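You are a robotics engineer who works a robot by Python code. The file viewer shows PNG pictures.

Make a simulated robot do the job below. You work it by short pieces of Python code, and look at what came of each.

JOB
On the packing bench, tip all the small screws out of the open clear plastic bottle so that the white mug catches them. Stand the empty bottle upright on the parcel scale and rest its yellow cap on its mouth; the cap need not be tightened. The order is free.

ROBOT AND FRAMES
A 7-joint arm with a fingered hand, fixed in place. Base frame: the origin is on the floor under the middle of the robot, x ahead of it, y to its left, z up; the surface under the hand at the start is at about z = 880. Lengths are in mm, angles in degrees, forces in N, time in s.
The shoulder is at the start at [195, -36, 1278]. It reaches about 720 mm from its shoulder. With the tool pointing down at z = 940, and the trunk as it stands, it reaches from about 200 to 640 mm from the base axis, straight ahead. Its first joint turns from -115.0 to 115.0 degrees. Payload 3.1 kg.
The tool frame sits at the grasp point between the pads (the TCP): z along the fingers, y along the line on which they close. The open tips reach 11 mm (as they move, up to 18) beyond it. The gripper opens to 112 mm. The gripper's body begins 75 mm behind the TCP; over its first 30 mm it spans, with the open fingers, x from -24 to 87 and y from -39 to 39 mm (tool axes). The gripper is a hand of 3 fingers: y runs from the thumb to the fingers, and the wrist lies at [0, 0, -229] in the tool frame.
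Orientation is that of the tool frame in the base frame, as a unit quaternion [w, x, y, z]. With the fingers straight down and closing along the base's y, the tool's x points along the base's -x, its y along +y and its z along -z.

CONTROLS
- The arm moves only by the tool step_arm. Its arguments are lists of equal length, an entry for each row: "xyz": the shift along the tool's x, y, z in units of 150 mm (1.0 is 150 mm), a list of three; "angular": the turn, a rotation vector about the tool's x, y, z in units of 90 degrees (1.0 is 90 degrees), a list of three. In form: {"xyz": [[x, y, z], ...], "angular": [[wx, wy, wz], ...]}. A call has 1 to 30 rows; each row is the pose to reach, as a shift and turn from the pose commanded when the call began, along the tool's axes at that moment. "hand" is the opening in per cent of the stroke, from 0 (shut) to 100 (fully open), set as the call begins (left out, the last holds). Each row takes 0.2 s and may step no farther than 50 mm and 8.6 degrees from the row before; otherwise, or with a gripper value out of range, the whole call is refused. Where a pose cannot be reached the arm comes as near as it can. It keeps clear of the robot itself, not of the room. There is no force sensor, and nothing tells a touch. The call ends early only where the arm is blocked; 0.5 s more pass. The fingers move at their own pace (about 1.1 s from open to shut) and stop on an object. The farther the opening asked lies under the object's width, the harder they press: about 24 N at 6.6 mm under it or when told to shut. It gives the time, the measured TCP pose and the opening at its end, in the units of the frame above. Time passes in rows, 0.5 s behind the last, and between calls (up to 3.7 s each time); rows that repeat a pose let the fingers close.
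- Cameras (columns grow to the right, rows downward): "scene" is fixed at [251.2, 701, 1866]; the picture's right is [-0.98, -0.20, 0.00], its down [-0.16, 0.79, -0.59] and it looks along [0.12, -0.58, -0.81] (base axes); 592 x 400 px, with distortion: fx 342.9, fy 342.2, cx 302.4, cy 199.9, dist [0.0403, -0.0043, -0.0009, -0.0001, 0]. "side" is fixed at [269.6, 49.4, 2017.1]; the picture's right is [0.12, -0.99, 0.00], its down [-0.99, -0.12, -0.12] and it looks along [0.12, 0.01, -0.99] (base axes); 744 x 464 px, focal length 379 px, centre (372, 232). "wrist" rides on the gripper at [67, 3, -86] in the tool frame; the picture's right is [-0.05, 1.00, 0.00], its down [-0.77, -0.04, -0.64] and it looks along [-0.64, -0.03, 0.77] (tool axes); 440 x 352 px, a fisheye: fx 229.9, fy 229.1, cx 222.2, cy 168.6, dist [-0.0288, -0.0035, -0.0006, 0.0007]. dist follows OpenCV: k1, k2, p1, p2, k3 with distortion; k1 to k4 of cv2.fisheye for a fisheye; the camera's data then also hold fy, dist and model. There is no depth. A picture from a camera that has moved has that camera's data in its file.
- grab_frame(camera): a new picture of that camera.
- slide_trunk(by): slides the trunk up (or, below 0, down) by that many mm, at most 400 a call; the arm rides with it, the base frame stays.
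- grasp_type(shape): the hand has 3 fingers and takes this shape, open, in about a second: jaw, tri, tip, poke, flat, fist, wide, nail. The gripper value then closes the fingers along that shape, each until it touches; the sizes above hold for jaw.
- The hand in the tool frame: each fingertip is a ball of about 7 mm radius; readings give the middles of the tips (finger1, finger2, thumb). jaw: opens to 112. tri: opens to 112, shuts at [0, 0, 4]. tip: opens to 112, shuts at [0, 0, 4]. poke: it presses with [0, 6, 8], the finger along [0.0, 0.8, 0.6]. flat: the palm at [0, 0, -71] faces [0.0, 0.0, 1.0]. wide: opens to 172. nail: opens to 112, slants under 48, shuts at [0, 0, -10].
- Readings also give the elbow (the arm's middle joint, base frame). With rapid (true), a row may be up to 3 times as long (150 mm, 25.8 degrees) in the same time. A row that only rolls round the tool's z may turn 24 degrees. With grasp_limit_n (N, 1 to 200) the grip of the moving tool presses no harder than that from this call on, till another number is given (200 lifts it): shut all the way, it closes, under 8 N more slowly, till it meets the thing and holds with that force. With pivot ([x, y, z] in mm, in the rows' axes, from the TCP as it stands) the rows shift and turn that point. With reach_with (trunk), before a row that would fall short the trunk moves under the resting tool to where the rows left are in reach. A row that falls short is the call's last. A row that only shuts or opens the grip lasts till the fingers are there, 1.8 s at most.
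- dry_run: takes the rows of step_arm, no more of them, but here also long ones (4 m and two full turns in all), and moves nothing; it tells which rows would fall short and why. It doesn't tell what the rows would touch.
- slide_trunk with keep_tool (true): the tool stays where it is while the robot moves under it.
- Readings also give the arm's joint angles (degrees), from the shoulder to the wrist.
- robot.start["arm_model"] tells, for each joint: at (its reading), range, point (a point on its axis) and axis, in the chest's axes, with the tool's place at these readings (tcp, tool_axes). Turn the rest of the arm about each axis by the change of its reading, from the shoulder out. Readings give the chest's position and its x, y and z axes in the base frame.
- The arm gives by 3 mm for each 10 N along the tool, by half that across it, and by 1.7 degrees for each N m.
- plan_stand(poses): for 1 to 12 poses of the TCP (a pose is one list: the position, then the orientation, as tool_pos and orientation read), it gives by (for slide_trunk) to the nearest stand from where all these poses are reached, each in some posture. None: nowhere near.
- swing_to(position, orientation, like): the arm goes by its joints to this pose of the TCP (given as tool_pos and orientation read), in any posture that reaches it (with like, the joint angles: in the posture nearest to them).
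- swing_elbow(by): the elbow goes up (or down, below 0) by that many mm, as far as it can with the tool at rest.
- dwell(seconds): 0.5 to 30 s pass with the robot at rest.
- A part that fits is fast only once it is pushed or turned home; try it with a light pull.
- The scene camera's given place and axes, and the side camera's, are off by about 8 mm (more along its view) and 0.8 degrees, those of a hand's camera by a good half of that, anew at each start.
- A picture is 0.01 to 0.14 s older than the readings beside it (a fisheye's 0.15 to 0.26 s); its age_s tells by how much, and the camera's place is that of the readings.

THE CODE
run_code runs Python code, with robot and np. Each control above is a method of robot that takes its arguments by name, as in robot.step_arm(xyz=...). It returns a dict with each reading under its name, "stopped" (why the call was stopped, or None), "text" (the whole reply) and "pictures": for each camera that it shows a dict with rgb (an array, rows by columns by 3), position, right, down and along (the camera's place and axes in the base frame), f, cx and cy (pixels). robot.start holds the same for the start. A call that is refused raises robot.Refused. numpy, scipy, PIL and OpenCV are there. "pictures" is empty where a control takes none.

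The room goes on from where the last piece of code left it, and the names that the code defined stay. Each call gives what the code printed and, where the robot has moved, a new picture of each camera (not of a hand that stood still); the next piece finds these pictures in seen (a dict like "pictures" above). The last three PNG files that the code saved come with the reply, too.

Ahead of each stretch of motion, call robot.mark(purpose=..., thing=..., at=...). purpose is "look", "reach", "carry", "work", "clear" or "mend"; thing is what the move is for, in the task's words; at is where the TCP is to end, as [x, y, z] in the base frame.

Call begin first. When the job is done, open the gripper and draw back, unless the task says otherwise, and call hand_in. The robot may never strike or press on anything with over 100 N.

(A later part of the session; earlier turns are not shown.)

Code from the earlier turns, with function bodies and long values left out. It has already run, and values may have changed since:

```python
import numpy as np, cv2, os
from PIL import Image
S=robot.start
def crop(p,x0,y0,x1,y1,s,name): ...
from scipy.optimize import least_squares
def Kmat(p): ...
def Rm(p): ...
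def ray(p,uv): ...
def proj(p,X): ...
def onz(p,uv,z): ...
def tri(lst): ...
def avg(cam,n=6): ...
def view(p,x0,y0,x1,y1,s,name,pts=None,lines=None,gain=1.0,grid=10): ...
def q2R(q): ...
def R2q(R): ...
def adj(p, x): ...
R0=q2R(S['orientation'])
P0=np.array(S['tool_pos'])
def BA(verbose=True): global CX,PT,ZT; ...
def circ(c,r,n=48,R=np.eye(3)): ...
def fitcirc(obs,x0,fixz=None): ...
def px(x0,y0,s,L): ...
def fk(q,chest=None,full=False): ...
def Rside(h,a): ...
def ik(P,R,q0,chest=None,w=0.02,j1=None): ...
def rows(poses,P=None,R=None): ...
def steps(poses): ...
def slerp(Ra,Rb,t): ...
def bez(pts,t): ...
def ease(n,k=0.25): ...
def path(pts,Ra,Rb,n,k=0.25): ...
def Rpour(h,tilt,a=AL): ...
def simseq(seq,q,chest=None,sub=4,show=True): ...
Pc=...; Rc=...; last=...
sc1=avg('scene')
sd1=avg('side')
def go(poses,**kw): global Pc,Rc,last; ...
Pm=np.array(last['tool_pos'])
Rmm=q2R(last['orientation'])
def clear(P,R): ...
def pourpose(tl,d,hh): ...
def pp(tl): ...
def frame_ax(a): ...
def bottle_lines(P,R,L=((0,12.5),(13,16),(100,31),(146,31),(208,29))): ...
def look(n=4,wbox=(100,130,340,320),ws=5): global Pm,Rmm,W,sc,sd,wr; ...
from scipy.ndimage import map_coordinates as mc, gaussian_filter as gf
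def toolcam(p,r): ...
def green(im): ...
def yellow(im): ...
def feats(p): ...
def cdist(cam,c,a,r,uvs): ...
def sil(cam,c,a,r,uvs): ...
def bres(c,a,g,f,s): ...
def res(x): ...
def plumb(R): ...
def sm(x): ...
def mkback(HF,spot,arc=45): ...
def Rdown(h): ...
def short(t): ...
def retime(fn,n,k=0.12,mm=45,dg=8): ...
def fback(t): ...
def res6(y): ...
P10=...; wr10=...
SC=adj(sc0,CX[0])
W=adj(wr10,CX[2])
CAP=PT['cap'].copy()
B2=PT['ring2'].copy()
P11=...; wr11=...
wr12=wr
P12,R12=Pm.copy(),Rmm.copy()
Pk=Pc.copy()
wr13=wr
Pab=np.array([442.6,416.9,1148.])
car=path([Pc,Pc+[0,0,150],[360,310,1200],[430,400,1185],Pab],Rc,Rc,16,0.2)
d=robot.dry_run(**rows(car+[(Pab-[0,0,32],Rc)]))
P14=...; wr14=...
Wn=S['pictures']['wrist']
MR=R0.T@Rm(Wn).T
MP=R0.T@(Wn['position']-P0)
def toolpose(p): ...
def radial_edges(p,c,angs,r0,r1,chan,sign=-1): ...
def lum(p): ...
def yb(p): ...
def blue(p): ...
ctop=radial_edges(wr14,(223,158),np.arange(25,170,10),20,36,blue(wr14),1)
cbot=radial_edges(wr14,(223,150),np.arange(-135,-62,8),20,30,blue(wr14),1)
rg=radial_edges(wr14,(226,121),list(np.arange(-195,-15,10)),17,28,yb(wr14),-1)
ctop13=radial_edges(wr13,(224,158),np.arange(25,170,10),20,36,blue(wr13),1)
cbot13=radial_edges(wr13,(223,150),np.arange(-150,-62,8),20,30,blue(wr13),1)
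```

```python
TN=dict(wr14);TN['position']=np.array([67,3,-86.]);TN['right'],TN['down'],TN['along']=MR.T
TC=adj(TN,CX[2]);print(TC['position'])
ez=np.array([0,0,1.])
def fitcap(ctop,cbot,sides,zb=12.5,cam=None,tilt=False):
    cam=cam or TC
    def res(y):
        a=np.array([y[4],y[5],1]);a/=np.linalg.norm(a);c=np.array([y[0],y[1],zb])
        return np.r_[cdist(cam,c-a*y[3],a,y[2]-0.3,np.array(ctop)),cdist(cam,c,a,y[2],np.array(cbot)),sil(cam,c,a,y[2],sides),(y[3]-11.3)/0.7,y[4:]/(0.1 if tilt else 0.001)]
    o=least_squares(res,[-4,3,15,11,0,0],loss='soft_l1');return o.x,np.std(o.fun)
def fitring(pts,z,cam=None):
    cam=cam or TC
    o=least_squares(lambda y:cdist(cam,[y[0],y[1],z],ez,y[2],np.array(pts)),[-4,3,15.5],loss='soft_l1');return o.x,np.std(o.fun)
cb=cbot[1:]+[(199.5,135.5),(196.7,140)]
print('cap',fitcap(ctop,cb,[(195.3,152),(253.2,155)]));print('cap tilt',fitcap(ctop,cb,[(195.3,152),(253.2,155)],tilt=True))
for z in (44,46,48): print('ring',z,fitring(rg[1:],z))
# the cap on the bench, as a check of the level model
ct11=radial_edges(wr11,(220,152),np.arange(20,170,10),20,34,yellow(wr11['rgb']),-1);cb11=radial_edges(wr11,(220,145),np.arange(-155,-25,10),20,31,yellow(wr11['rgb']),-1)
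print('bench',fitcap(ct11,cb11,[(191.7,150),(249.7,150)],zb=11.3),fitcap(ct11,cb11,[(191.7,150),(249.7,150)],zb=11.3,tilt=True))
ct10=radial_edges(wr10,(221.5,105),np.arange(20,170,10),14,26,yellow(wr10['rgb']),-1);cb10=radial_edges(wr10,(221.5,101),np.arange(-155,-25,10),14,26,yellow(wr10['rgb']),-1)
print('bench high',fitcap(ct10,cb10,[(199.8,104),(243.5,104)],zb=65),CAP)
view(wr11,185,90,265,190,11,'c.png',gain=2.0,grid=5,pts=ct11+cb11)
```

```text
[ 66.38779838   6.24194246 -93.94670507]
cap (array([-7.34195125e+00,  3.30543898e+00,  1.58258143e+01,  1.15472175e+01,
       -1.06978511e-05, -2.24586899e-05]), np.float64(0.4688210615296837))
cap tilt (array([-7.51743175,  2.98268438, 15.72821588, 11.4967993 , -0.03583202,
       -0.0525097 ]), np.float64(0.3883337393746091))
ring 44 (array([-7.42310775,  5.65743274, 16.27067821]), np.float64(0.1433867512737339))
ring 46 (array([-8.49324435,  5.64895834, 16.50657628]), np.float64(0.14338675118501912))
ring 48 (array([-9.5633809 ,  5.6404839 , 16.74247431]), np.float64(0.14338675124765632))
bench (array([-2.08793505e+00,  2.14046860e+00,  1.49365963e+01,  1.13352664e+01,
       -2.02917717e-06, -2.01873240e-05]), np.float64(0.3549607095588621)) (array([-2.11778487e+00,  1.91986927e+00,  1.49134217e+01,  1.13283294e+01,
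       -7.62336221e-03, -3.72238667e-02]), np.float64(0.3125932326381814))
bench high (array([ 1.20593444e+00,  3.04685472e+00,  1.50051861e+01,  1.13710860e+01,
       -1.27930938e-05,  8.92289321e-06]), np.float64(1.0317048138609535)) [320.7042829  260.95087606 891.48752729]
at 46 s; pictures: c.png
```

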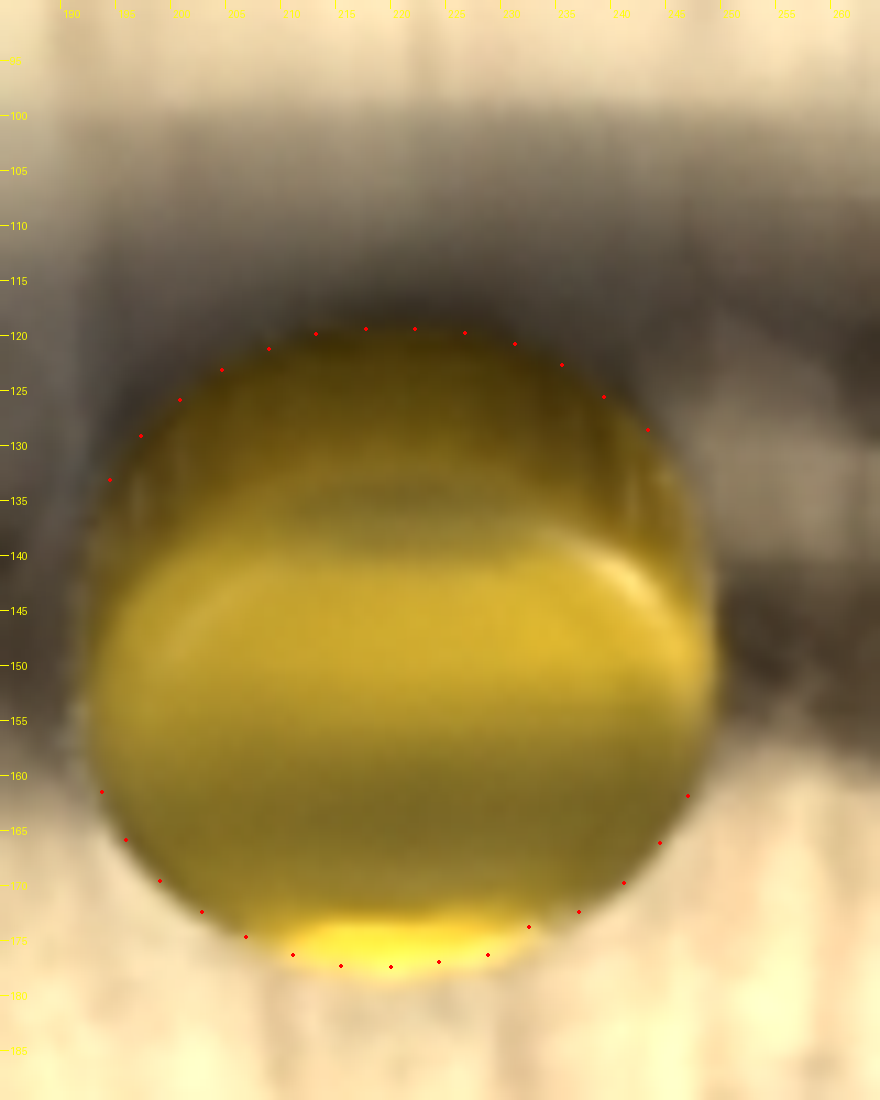

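```python
Pt=Pc+[-2.4,2.0,0];Pt[2]=1131
go([(Pc+(Pt-Pc)*np.array([a,a,b]),Rc) for a,b in ((0.5,0.25),(0.9,0.6),(1,0.9),(1,1))])
look(6);wr15=wr
ctop=radial_edges(wr,(223,158),np.arange(25,170,10),20,36,blue(wr),1)
cbot=radial_edges(wr,(223,150),np.arange(-125,-62,8),20,27,blue(wr),1)
rg=radial_edges(wr,(223,136),list(np.arange(-170,-45,8)),20,30,yb(wr),-1)
view(wr,185,90,265,190,11,'a.png',gain=1.4,pts=ctop+cbot+rg,grid=5)
print('cap',fitcap(ctop,cbot+[(199.5,135.5),(196.7,140)],[(195.3,152),(253.2,155)]))
for z in (27,29,31): print('ring',z,fitring(rg,z))
view(sc,220,245,280,320,14,'b.png',gain=1.4)
```

```text
{'t': 47.0, 'tool_pos': [441.0, 420.1, 1131.0], 'orientation': [0.001, 0.708, -0.706, 0.002], 'grip_width': 22.2, 'fingertips': [[10.3, 16.6, 4.2], [-10.0, 22.0, 4.4], [-0.1, -18.0, 4.3]], 'joint angles': [-42.7, -6.6, 50.2, 63.5, -0.1, 66.3, -130.8], 'elbow': [296.9, 246.8, 1424.7], 'chest position': [0.7, 5.2, 1298.2], 'stopped': None}
err [0.8 1.2 0. ] [-0.24 -0.08  0.16]
cap (array([-7.19356946e+00,  2.85854936e+00,  1.57087149e+01,  1.14933380e+01,
       -9.22285873e-06, -2.46989182e-05]), np.float64(0.7481306542588729))
ring 27 (array([-1.40791034,  3.34780249, 13.57213216]), np.float64(1.2859341778020004))
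ring 29 (array([-2.52898234,  3.2999479 , 13.79655472]), np.float64(1.2859327327198793))
ring 31 (array([-3.65007976,  3.25208233, 14.0209964 ]), np.float64(1.285934555398219))
at 47 s; pictures: scene, wrist, side, a.png, b.png
```

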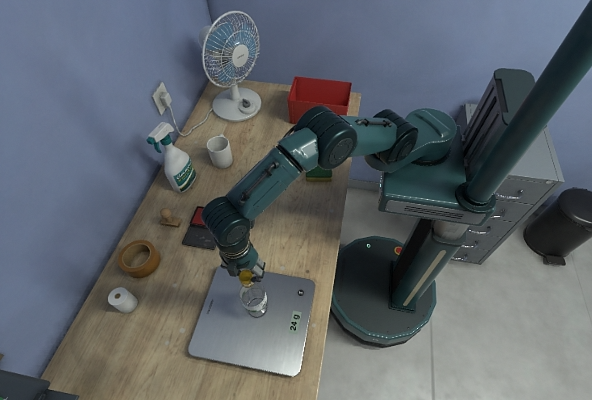

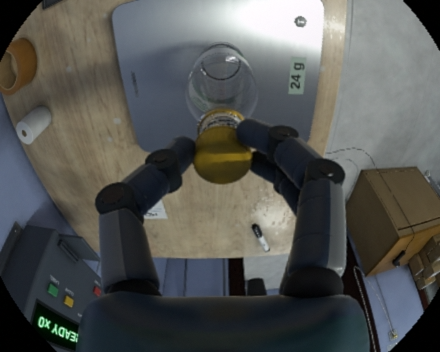

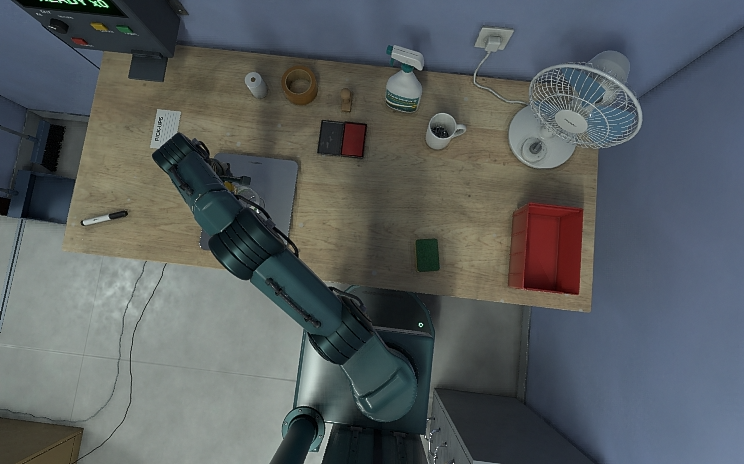

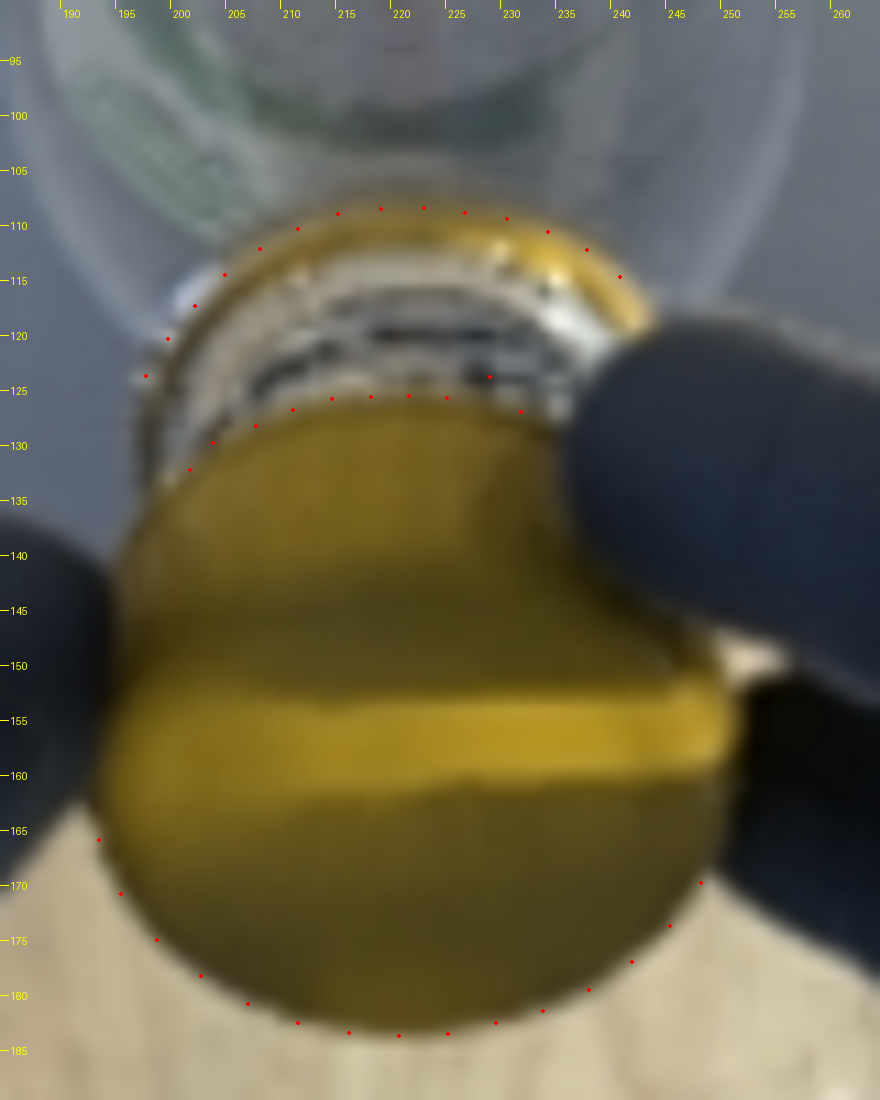

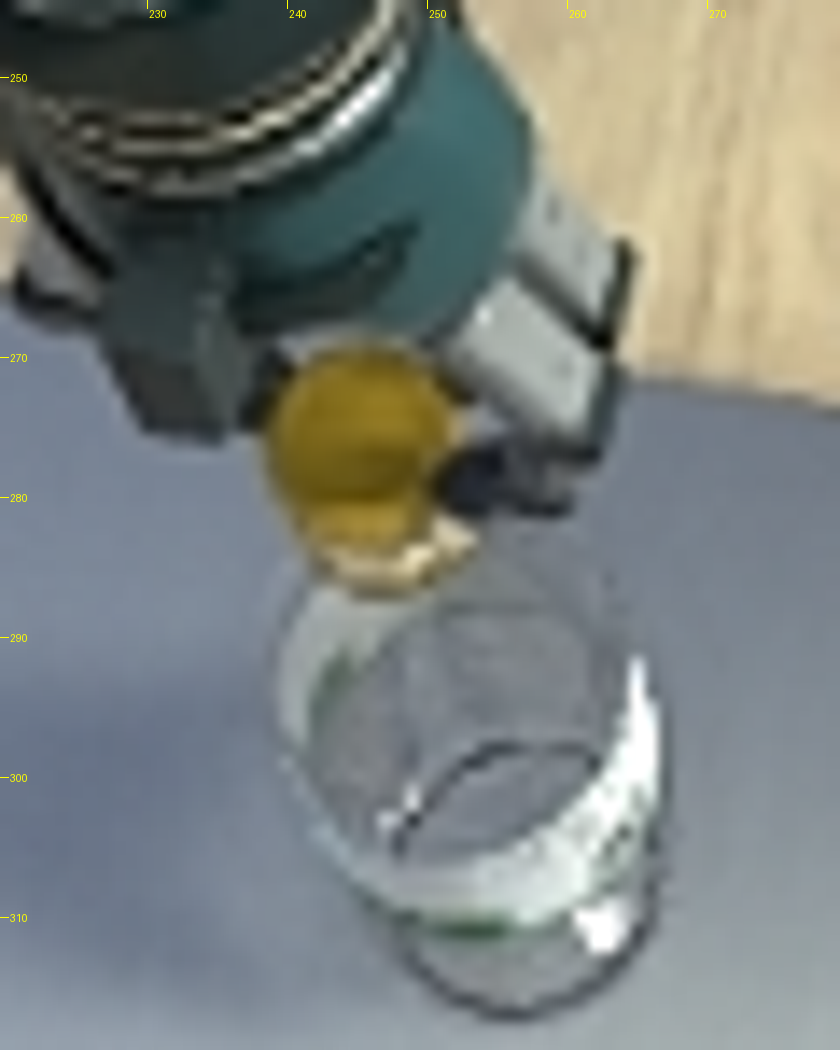

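```python
cb=[q for i,q in enumerate(cbot) if i!=7-0 or True]
capf,_=fitcap(ctop,cbot[:7]+[(198,135.5),(195.3,140)],[(193.9,152),(251.8,155)]);print('cap',capf,_)
for z in (28,30,32):
    o=least_squares(lambda y:np.r_[cdist(TC,[y[0],y[1],z],ez,y[2],np.array(rg[1:]+[(196.6,129)])),(y[2]-16.5)*3],[-4,3,15.5],loss='soft_l1');print('ring',z,o.x,np.std(o.fun))
# scene camera: cap top versus the ring's axis
for z in (1129,1131,1133):
    print(z,onz(SC,(220+360/14-.5,245+428/14-.5),z).round(1))
print(B2)
view(sc,232,262,262,292,30,'b.png',gain=1.5,grid=5,lines=[proj(SC,circ(B2,16)),proj(SC,circ([*B2[:2],1118.5],15.3)),proj(SC,circ([*B2[:2],1130],15))])
```

```text
cap [-7.16852342e+00  2.65588517e+00  1.57681424e+01  1.14256096e+01
 -4.78590647e-06 -2.11788456e-05] 0.5084926781495546
ring 28 [-5.07733778  3.60088764 16.359354  ] 1.7399955871276855
ring 30 [-5.99227482  3.48106619 16.40225393] 1.6999627723262056
ring 32 [-6.89718683  3.36318812 16.43873478] 1.6606334980540274
1129 [ 440.8  421.  1129. ]
1131 [ 440.3  421.8 1131. ]
1133 [ 439.8  422.5 1133. ]
[ 439.64269923  421.77794892 1102.39039876]
at 47 s; pictures: b.png
```

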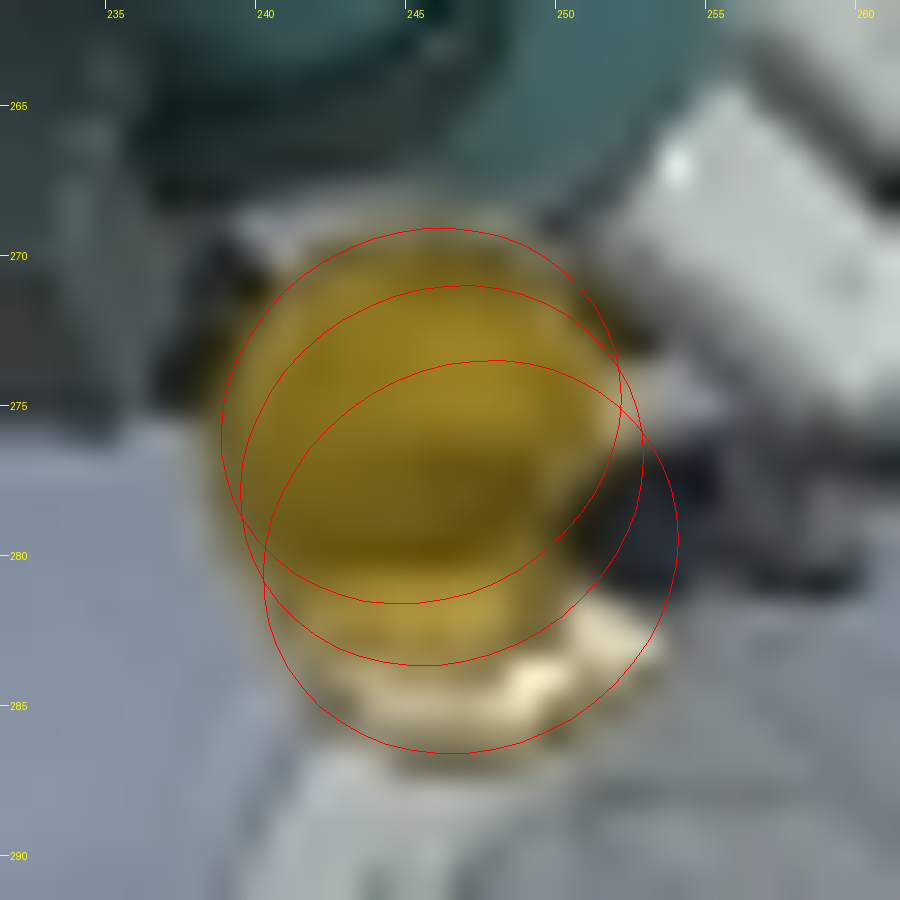

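```python
print(np.round(rg,1).tolist())
rgc=[q for q in rg if q[1]<124 and np.hypot(q[0]-223,q[1]-136)>26]
for z in (28,30,32):
    o=least_squares(lambda y:np.r_[cdist(TC,[y[0],y[1],z],ez,y[2],np.array(rgc+[(196.6,129)])),(y[2]-16.5)*3],[-4,3,15.5],loss='soft_l1');print('ring',z,o.x,np.std(o.fun))
```

```text
[[201.7, 132.2], [203.9, 129.8], [197.7, 123.7], [199.8, 120.3], [202.3, 117.3], [204.9, 114.5], [208.1, 112.2], [211.6, 110.3], [215.3, 109.0], [219.1, 108.5], [223.0, 108.4], [226.8, 108.9], [230.6, 109.4], [234.3, 110.6], [237.8, 112.3], [240.9, 114.7]]
ring 28 [-5.16369394  3.4958636  16.43301108] 0.2046635978613663
ring 30 [-6.07452683  3.37561494 16.47252423] 0.1653444334187934
ring 32 [-6.98551761  3.25530577 16.51281264] 0.15806514311483563
at 47 s; pictures: none, as the robot has not moved
```

```python
Pt=Pc+[-0.8,-0.4,0]
go([(np.array([*Pt[:2],z]),Rc) for z in (1129.5,1127.5,1125.5,1124,1123,1123)])
look(4);wr16=wr
view(wr,170,40,320,190,6,'a.png',gain=1.4,grid=5)
view(sc,225,255,310,340,10,'b.png',gain=1.3)
```

```text
{'t': 48.3, 'tool_pos': [440.9, 418.2, 1123.9], 'orientation': [0.001, 0.708, -0.706, 0.002], 'grip_width': 22.4, 'fingertips': [[10.3, 16.6, 4.2], [-10.0, 22.0, 4.4], [0.0, -17.2, 3.4]], 'joint angles': [-42.5, -6.9, 50.4, 65.1, -0.1, 64.4, -130.7], 'elbow': [294.1, 249.2, 1422.3], 'chest position': [0.6, 5.1, 1298.2], 'stopped': None}
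err [ 1.5 -0.3  0.9] [-0.24 -0.08  0.16]
at 48 s; pictures: scene, wrist, side, a.png, b.png
```

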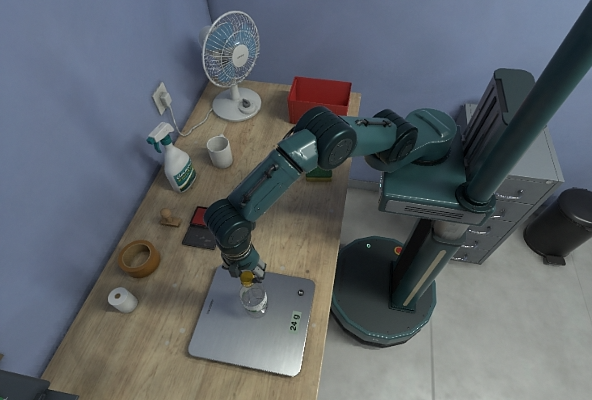

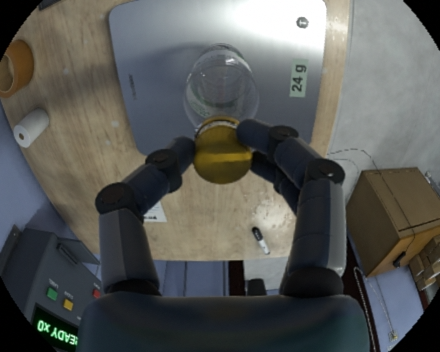

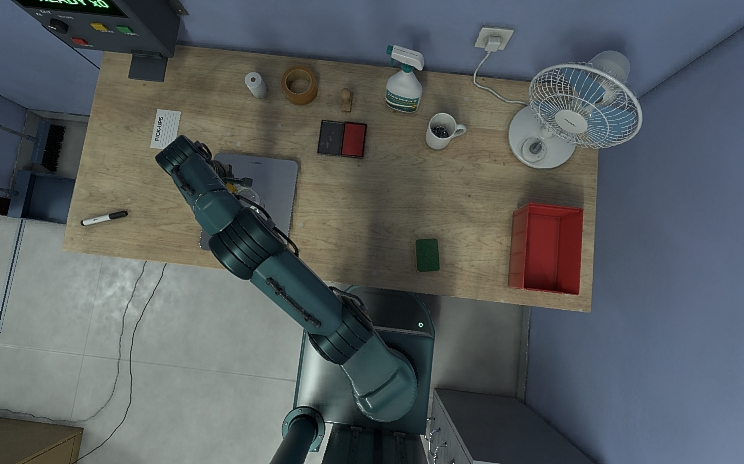

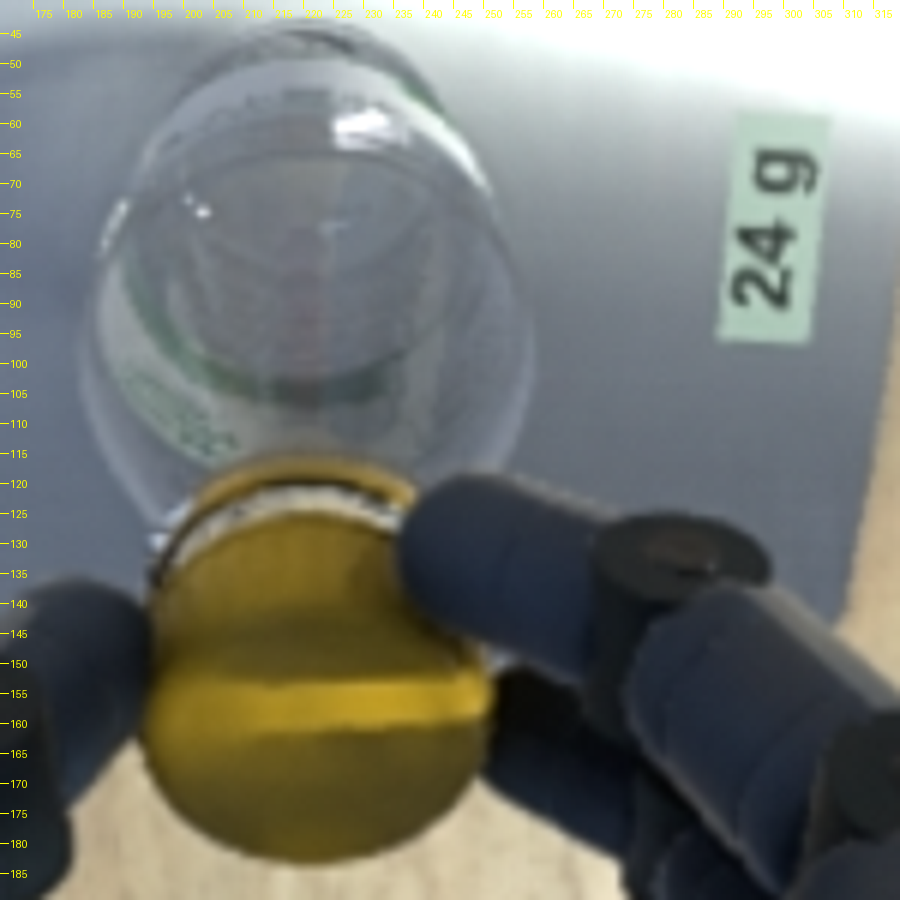

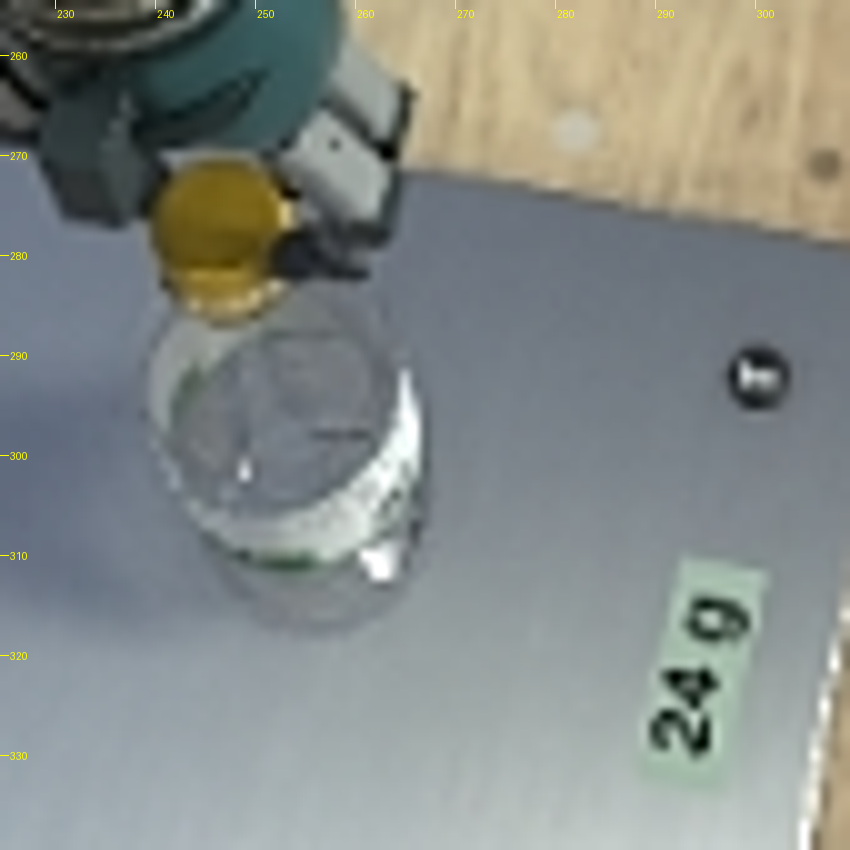

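```python
Pt=Pc+[0,0.5,0]
go([(np.array([*Pt[:2],z]),Rc) for z in (1122,1121,1120,1120)])
look(4);wr17=wr
view(wr,170,40,320,190,6,'a.png',gain=1.4,grid=5)
view(sc,225,255,310,340,10,'b.png',gain=1.3)
```

```text
{'t': 49.2, 'tool_pos': [438.9, 419.0, 1121.7], 'orientation': [0.001, 0.708, -0.706, 0.002], 'grip_width': 22.8, 'fingertips': [[10.3, 16.6, 4.2], [-10.0, 22.0, 4.4], [-0.3, -16.8, 3.2]], 'joint angles': [-42.5, -6.9, 50.8, 65.1, -0.1, 64.2, -130.7], 'elbow': [295.1, 247.7, 1422.9], 'chest position': [0.3, 4.7, 1298.3], 'stopped': None}
err [-0.5  0.   1.7] [-0.24 -0.08  0.16]
at 49 s; pictures: scene, wrist, side, a.png, b.png
```

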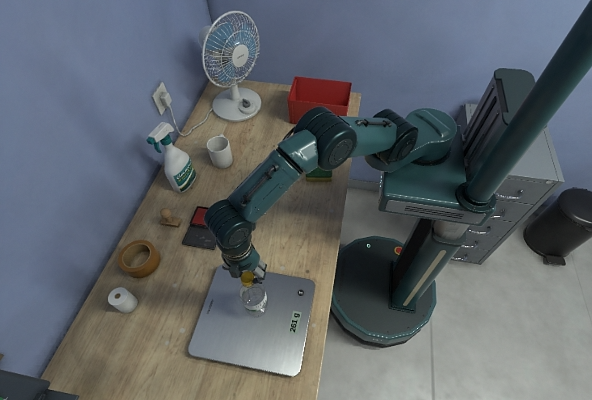

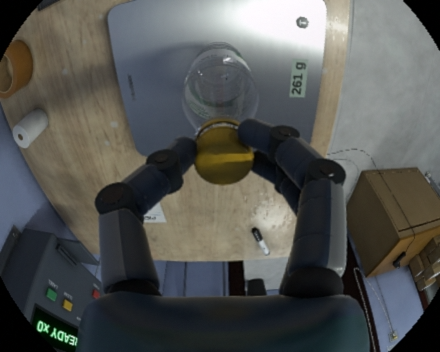

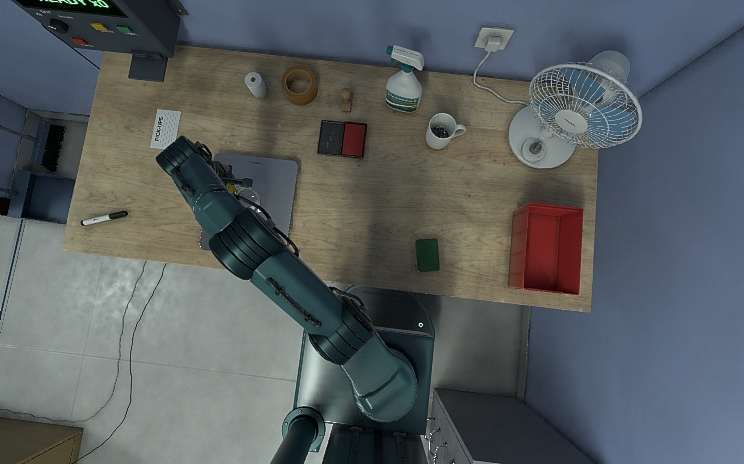

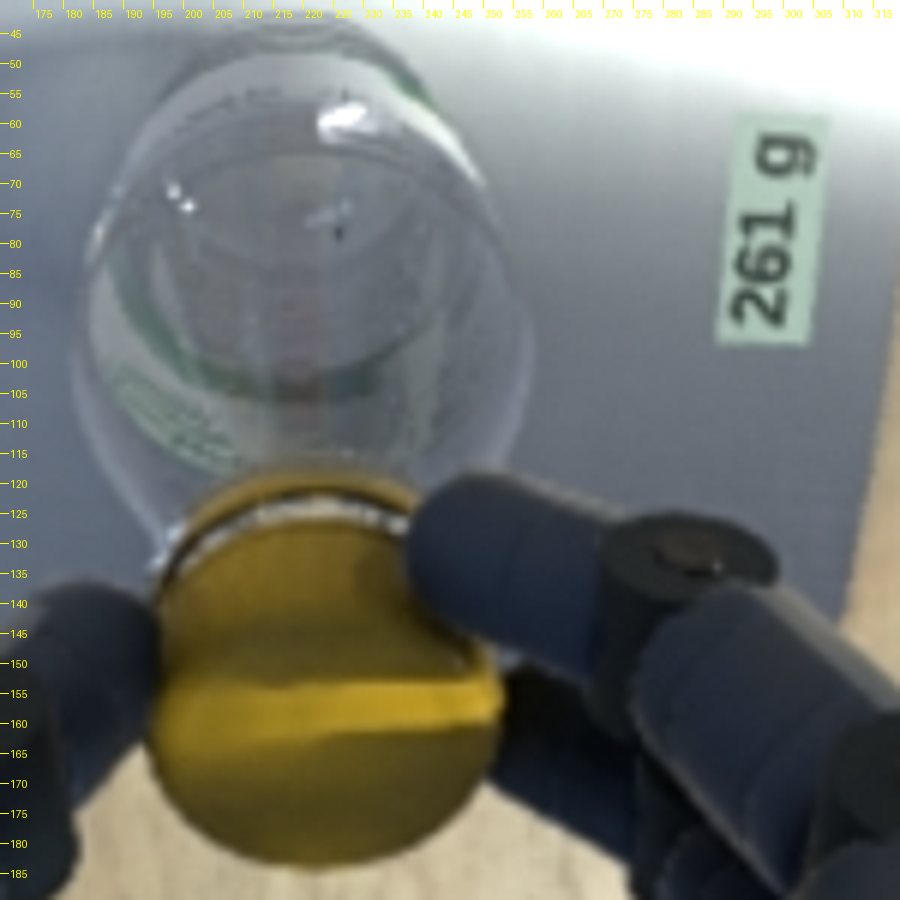

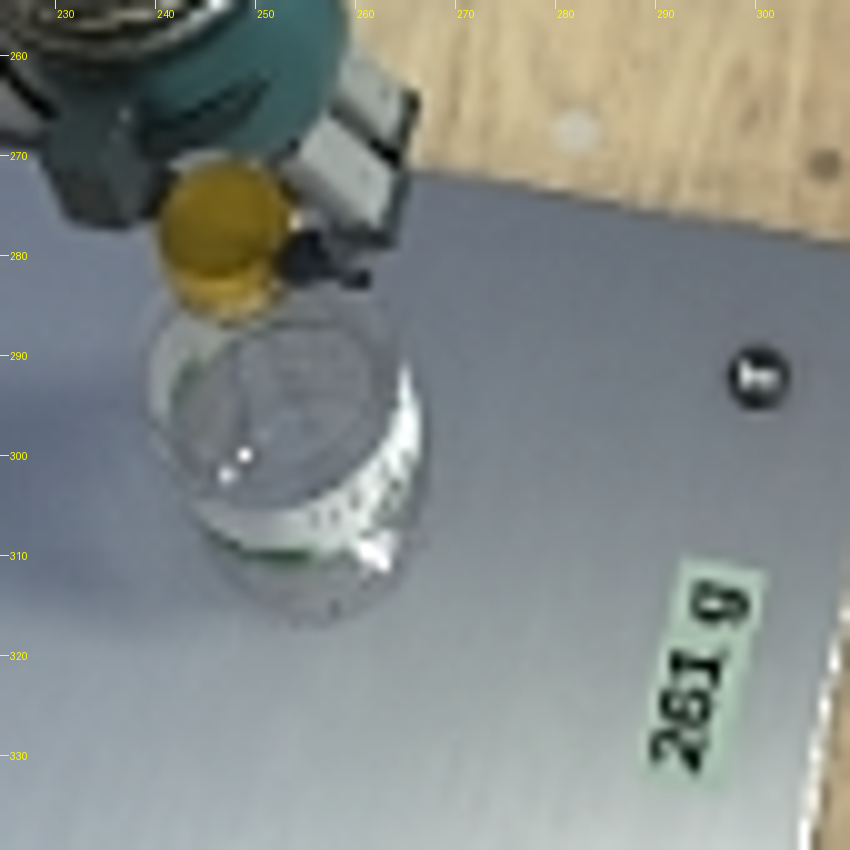

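```python
robot.mark(purpose='clear',thing='yellow cap on the bottle',at=[400,330,1230])
go([(Pc,Rc)]*3,hand=55)
look(4);wr18=wr
view(wr,150,40,320,200,6,'a.png',gain=1.4,grid=10)
view(sc,225,255,310,340,10,'b.png',gain=1.3)
```

```text
{'t': 51.0, 'tool_pos': [439.4, 418.7, 1120.1], 'orientation': [0.001, 0.708, -0.706, 0.002], 'grip_width': 61.6, 'fingertips': [[10.1, 36.5, 5.3], [-9.8, 37.6, 4.1], [0.2, -37.9, 3.5]], 'joint angles': [-42.5, -6.9, 50.8, 65.2, -0.1, 64.0, -130.7], 'elbow': [296.1, 248.0, 1421.3], 'chest position': [0.6, 5.1, 1298.2], 'stopped': None}
err [-0.  -0.3  0.1] [-0.24 -0.08  0.16]
at 51 s; pictures: scene, wrist, side, a.png, b.png
```

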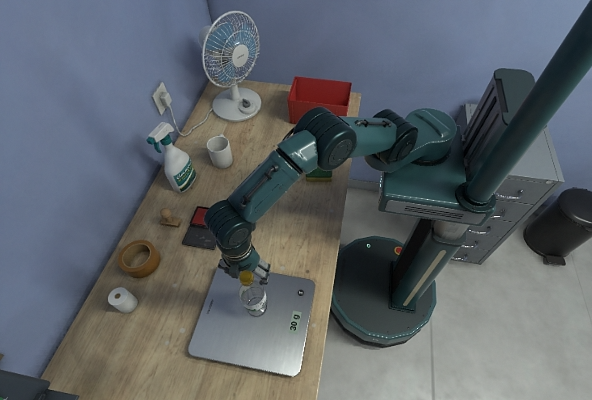

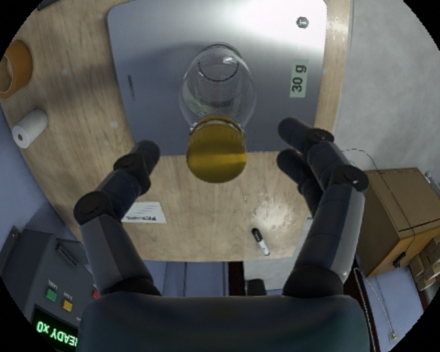

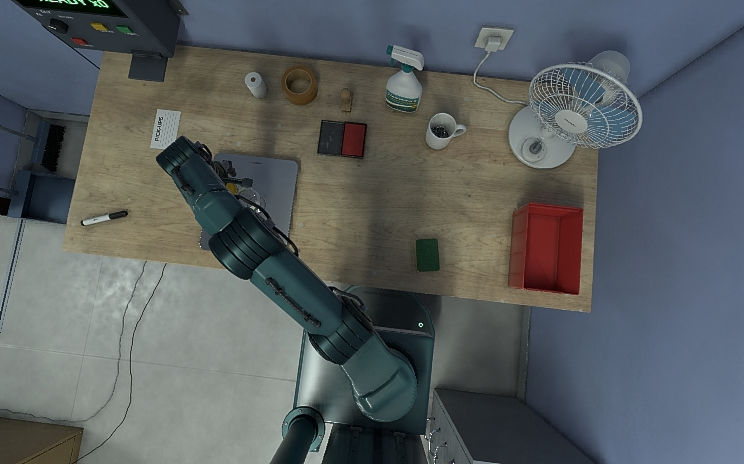

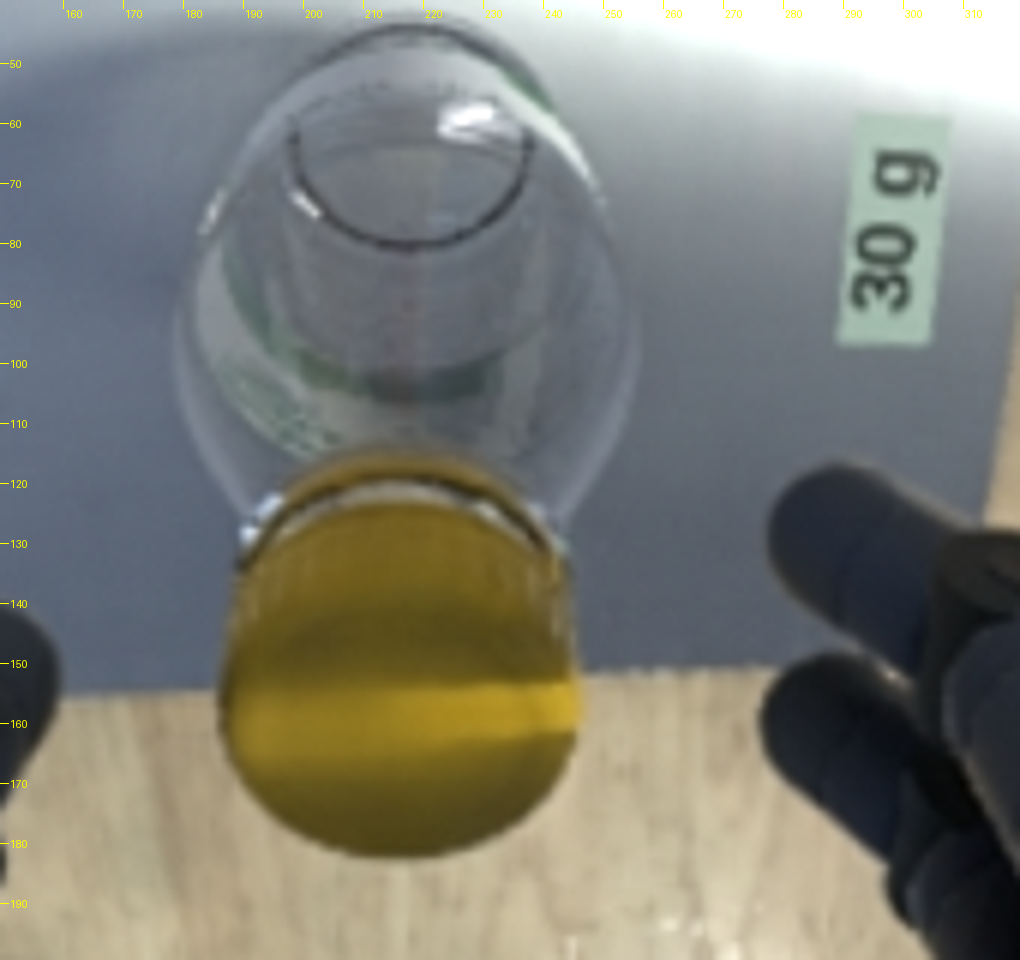

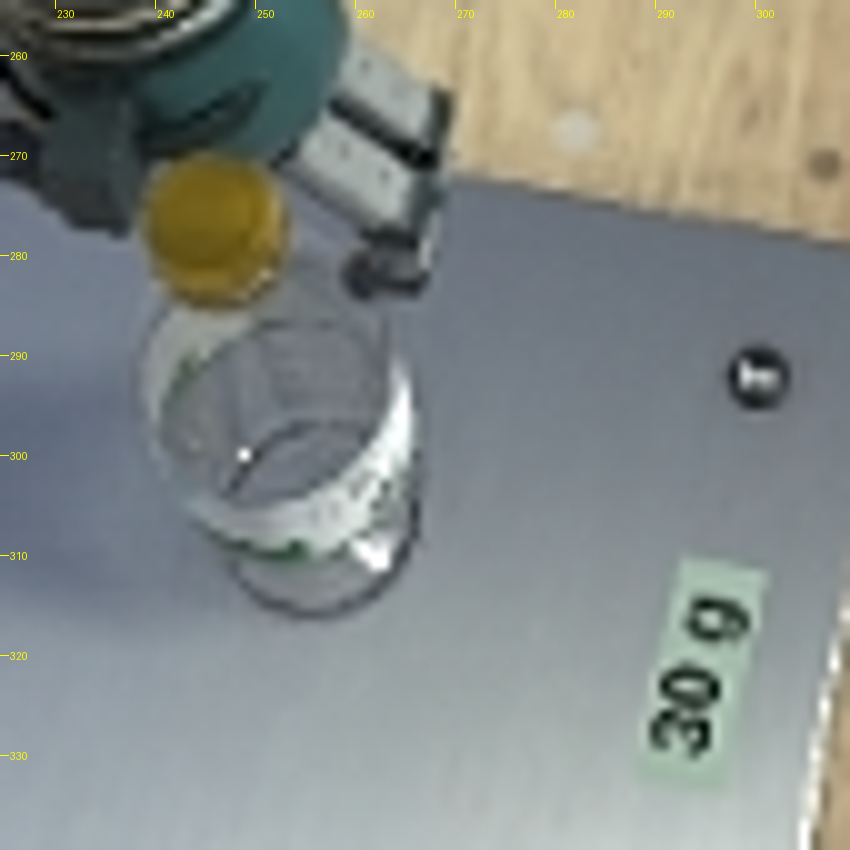

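```python
Pe=np.array([410,270,1210.])
out=path([Pc,Pc+[0,0,75],[430,370,1210],Pe],Rc,Rc,9,0.25)
d=robot.dry_run(**rows(out));print(steps(out),d['text'])
if 'every row' in d['text']:
    robot.mark(purpose='clear',thing='capped bottle on the parcel scale',at=Pe.tolist())
    go(out,hand=100)
    look(6)
    view(wr,110,60,330,280,5,'a.png',gain=1.3,grid=10)
    dif=np.abs(sd['rgb']-sd1['rgb']).max(-1);dsc=np.abs(sc['rgb']-sc1['rgb']).max(-1)
    a=np.hstack([sd1['rgb'][40:320,380:620],sd['rgb'][40:320,380:620]]);Image.fromarray(np.clip(a*1.3,0,255).astype(np.uint8)).resize((1440,840),Image.BICUBIC).save('b.png')
    a=np.hstack([sc1['rgb'][100:340,130:350],sc['rgb'][100:340,130:350]]);Image.fromarray(np.clip(a*1.3,0,255).astype(np.uint8)).resize((1540,840),Image.BICUBIC).save('c.png')
```

```text
(np.float64(35.56755179509231), np.float64(0.0)) every row is in reach
fingertips at the last pose, as now bent (base frame): [[373.0, 260.0, 1205.0], [372.0, 280.0, 1206.0], [448.0, 270.0, 1207.0]]
{'t': 53.3, 'tool_pos': [409.5, 271.0, 1209.7], 'orientation': [0.0, 0.708, -0.706, 0.001], 'grip_width': 112.0, 'fingertips': [[9.4, 63.8, 4.2], [-10.5, 62.8, 4.3], [0.7, -64.4, 3.5]], 'joint angles': [-33.5, -6.0, 12.6, 106.2, -0.1, 61.1, -140.7], 'elbow': [242.1, 130.7, 1521.6], 'chest position': [1.8, 2.1, 1298.3], 'stopped': None}
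err [-0.5  1.  -0.3] [-0.08 -0.08  0.16]
at 53 s; pictures: scene, wrist, side, a.png, b.png, c.png
```

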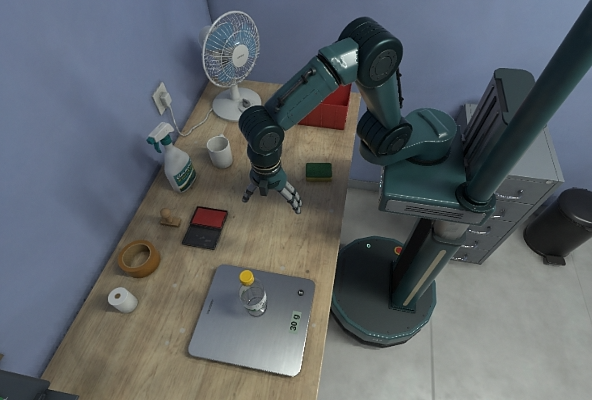

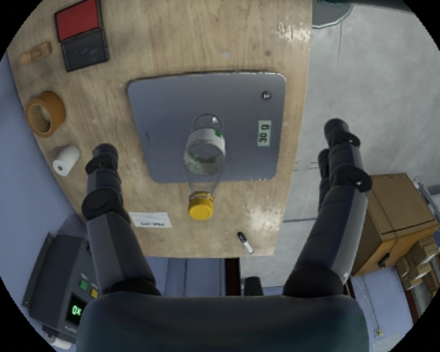

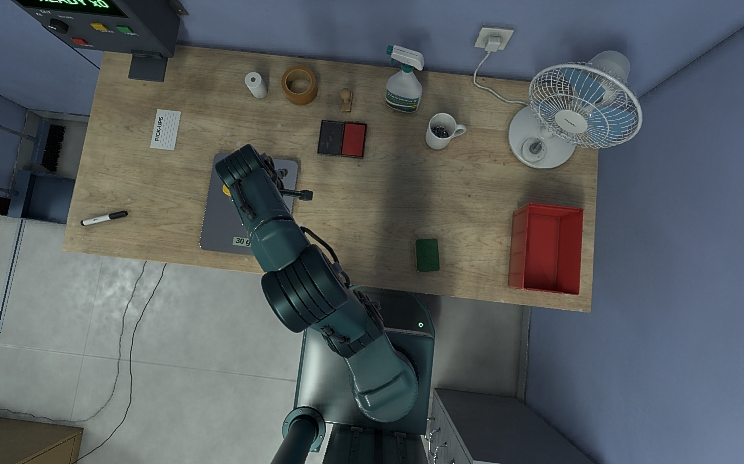

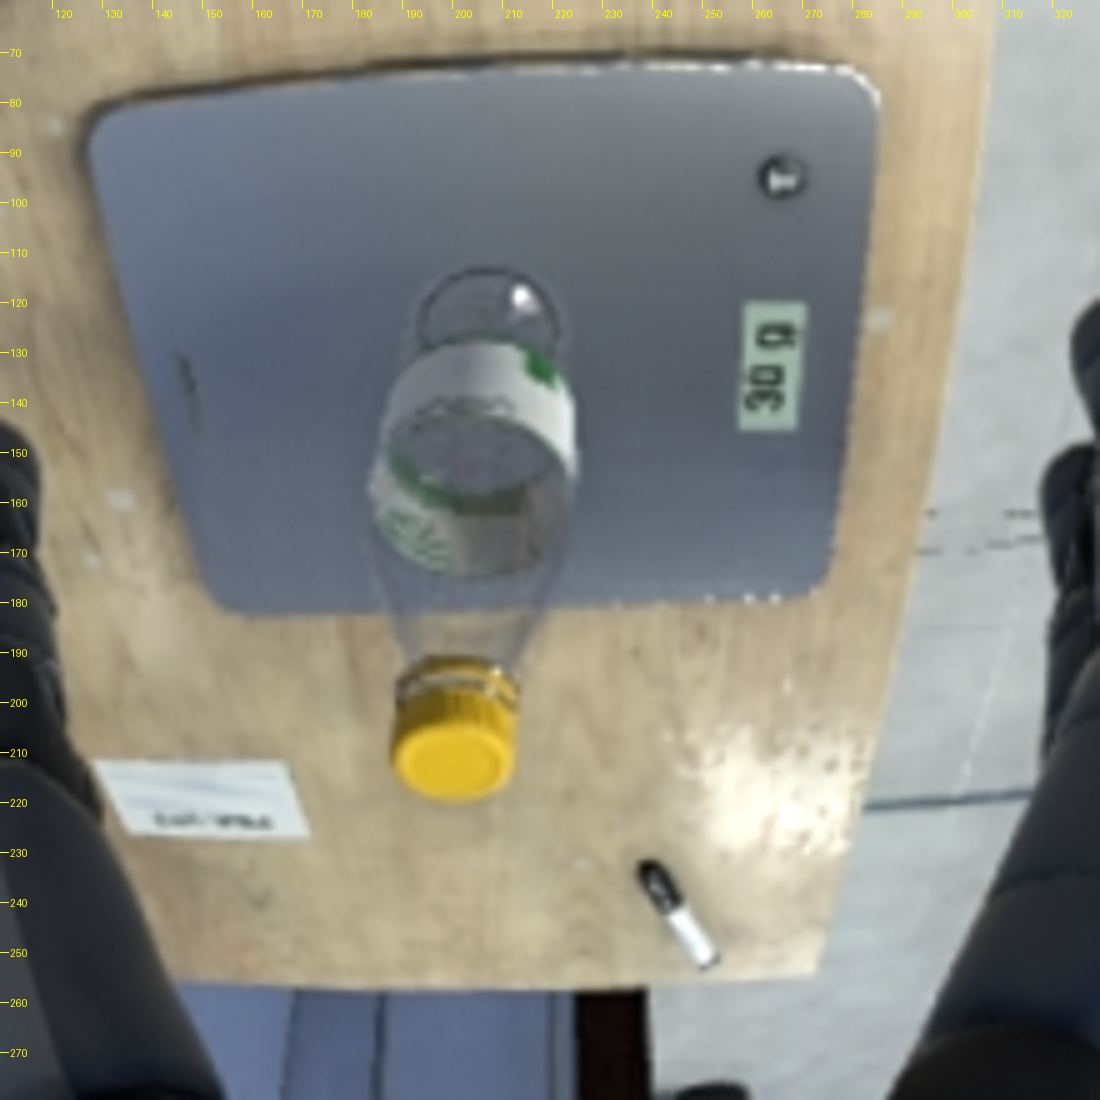

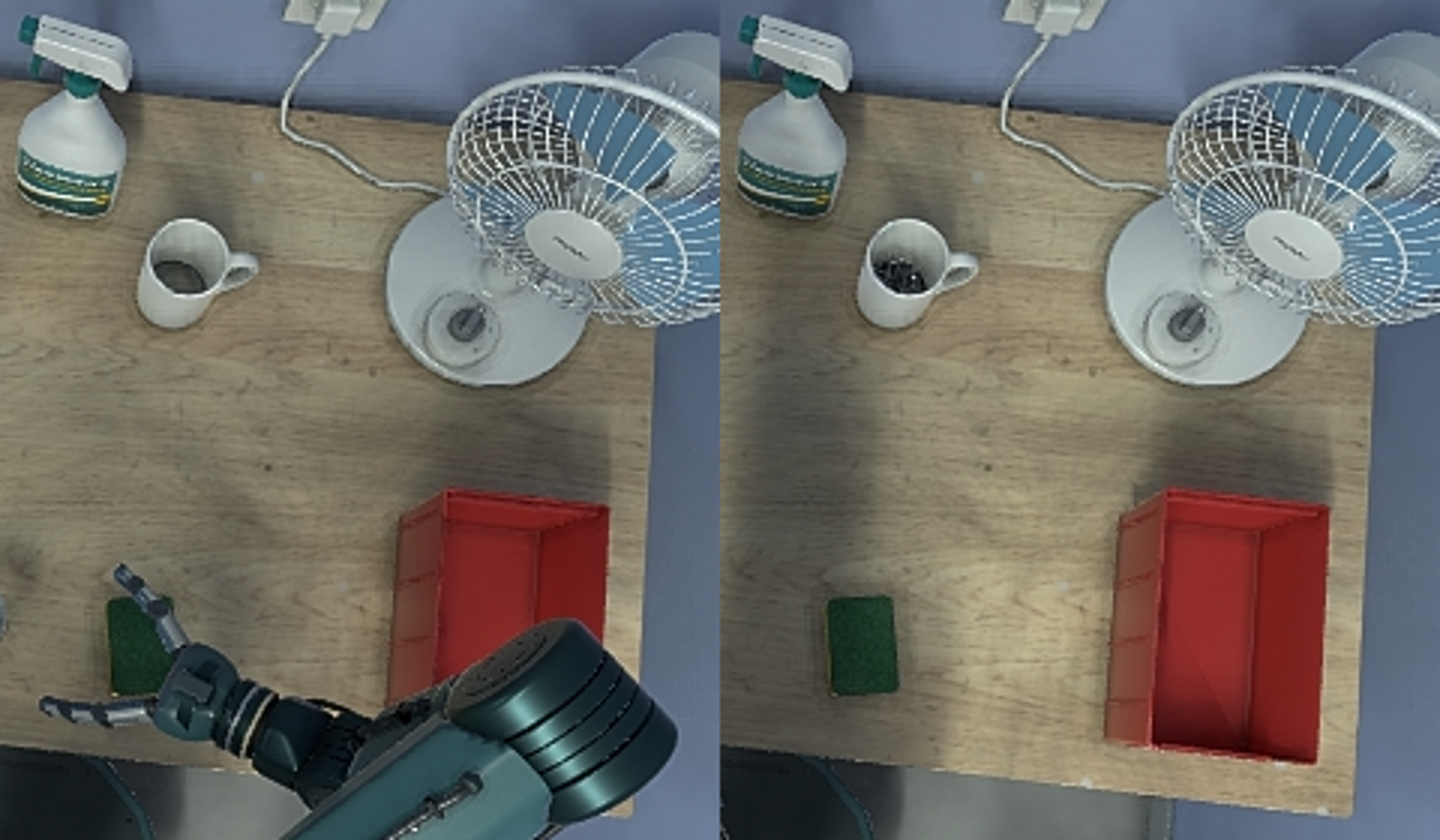

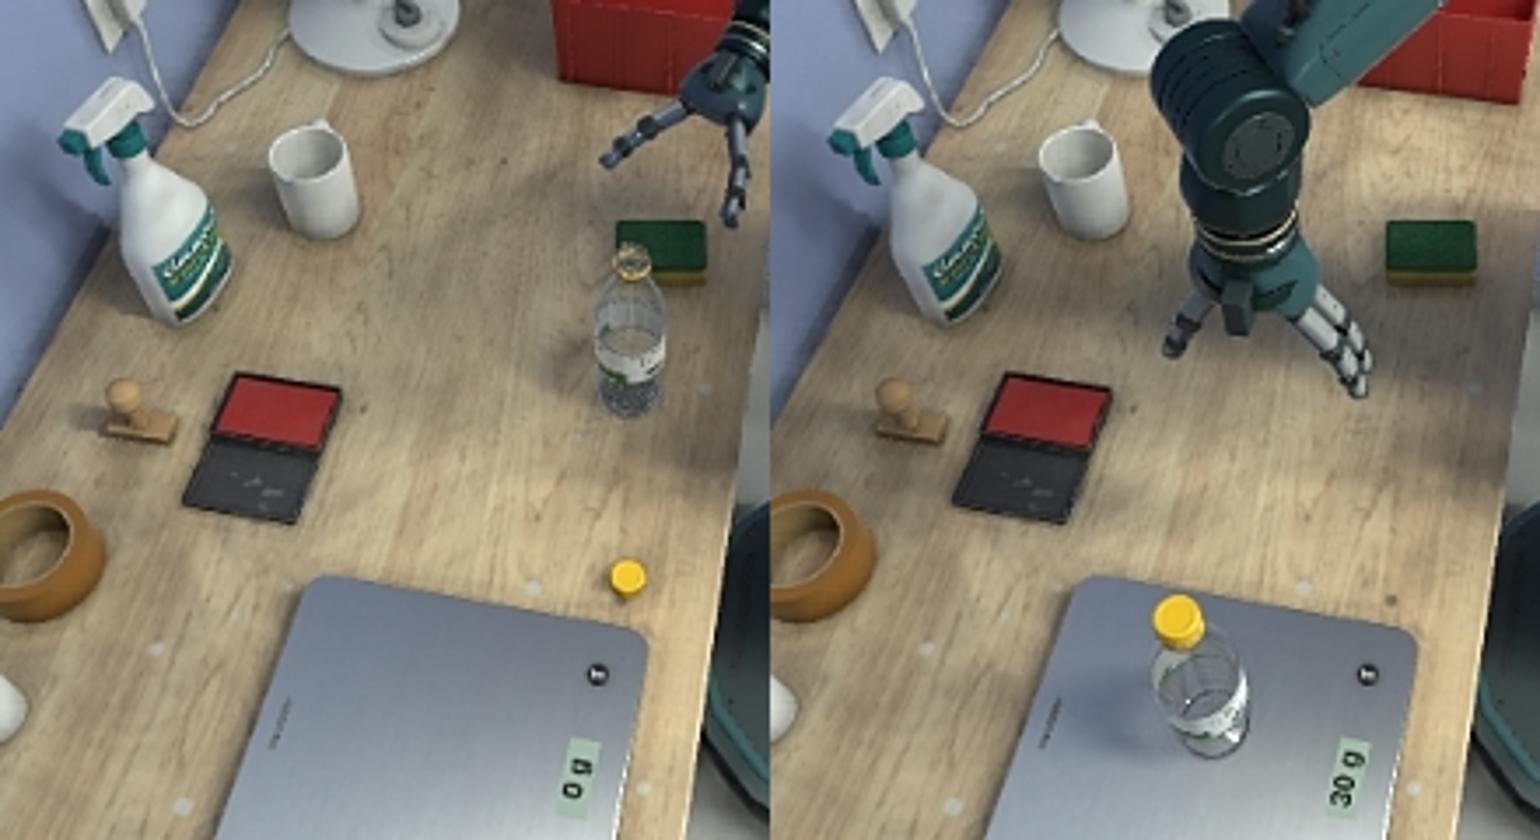

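Request:
hand_in()

```text
Handed in.
```

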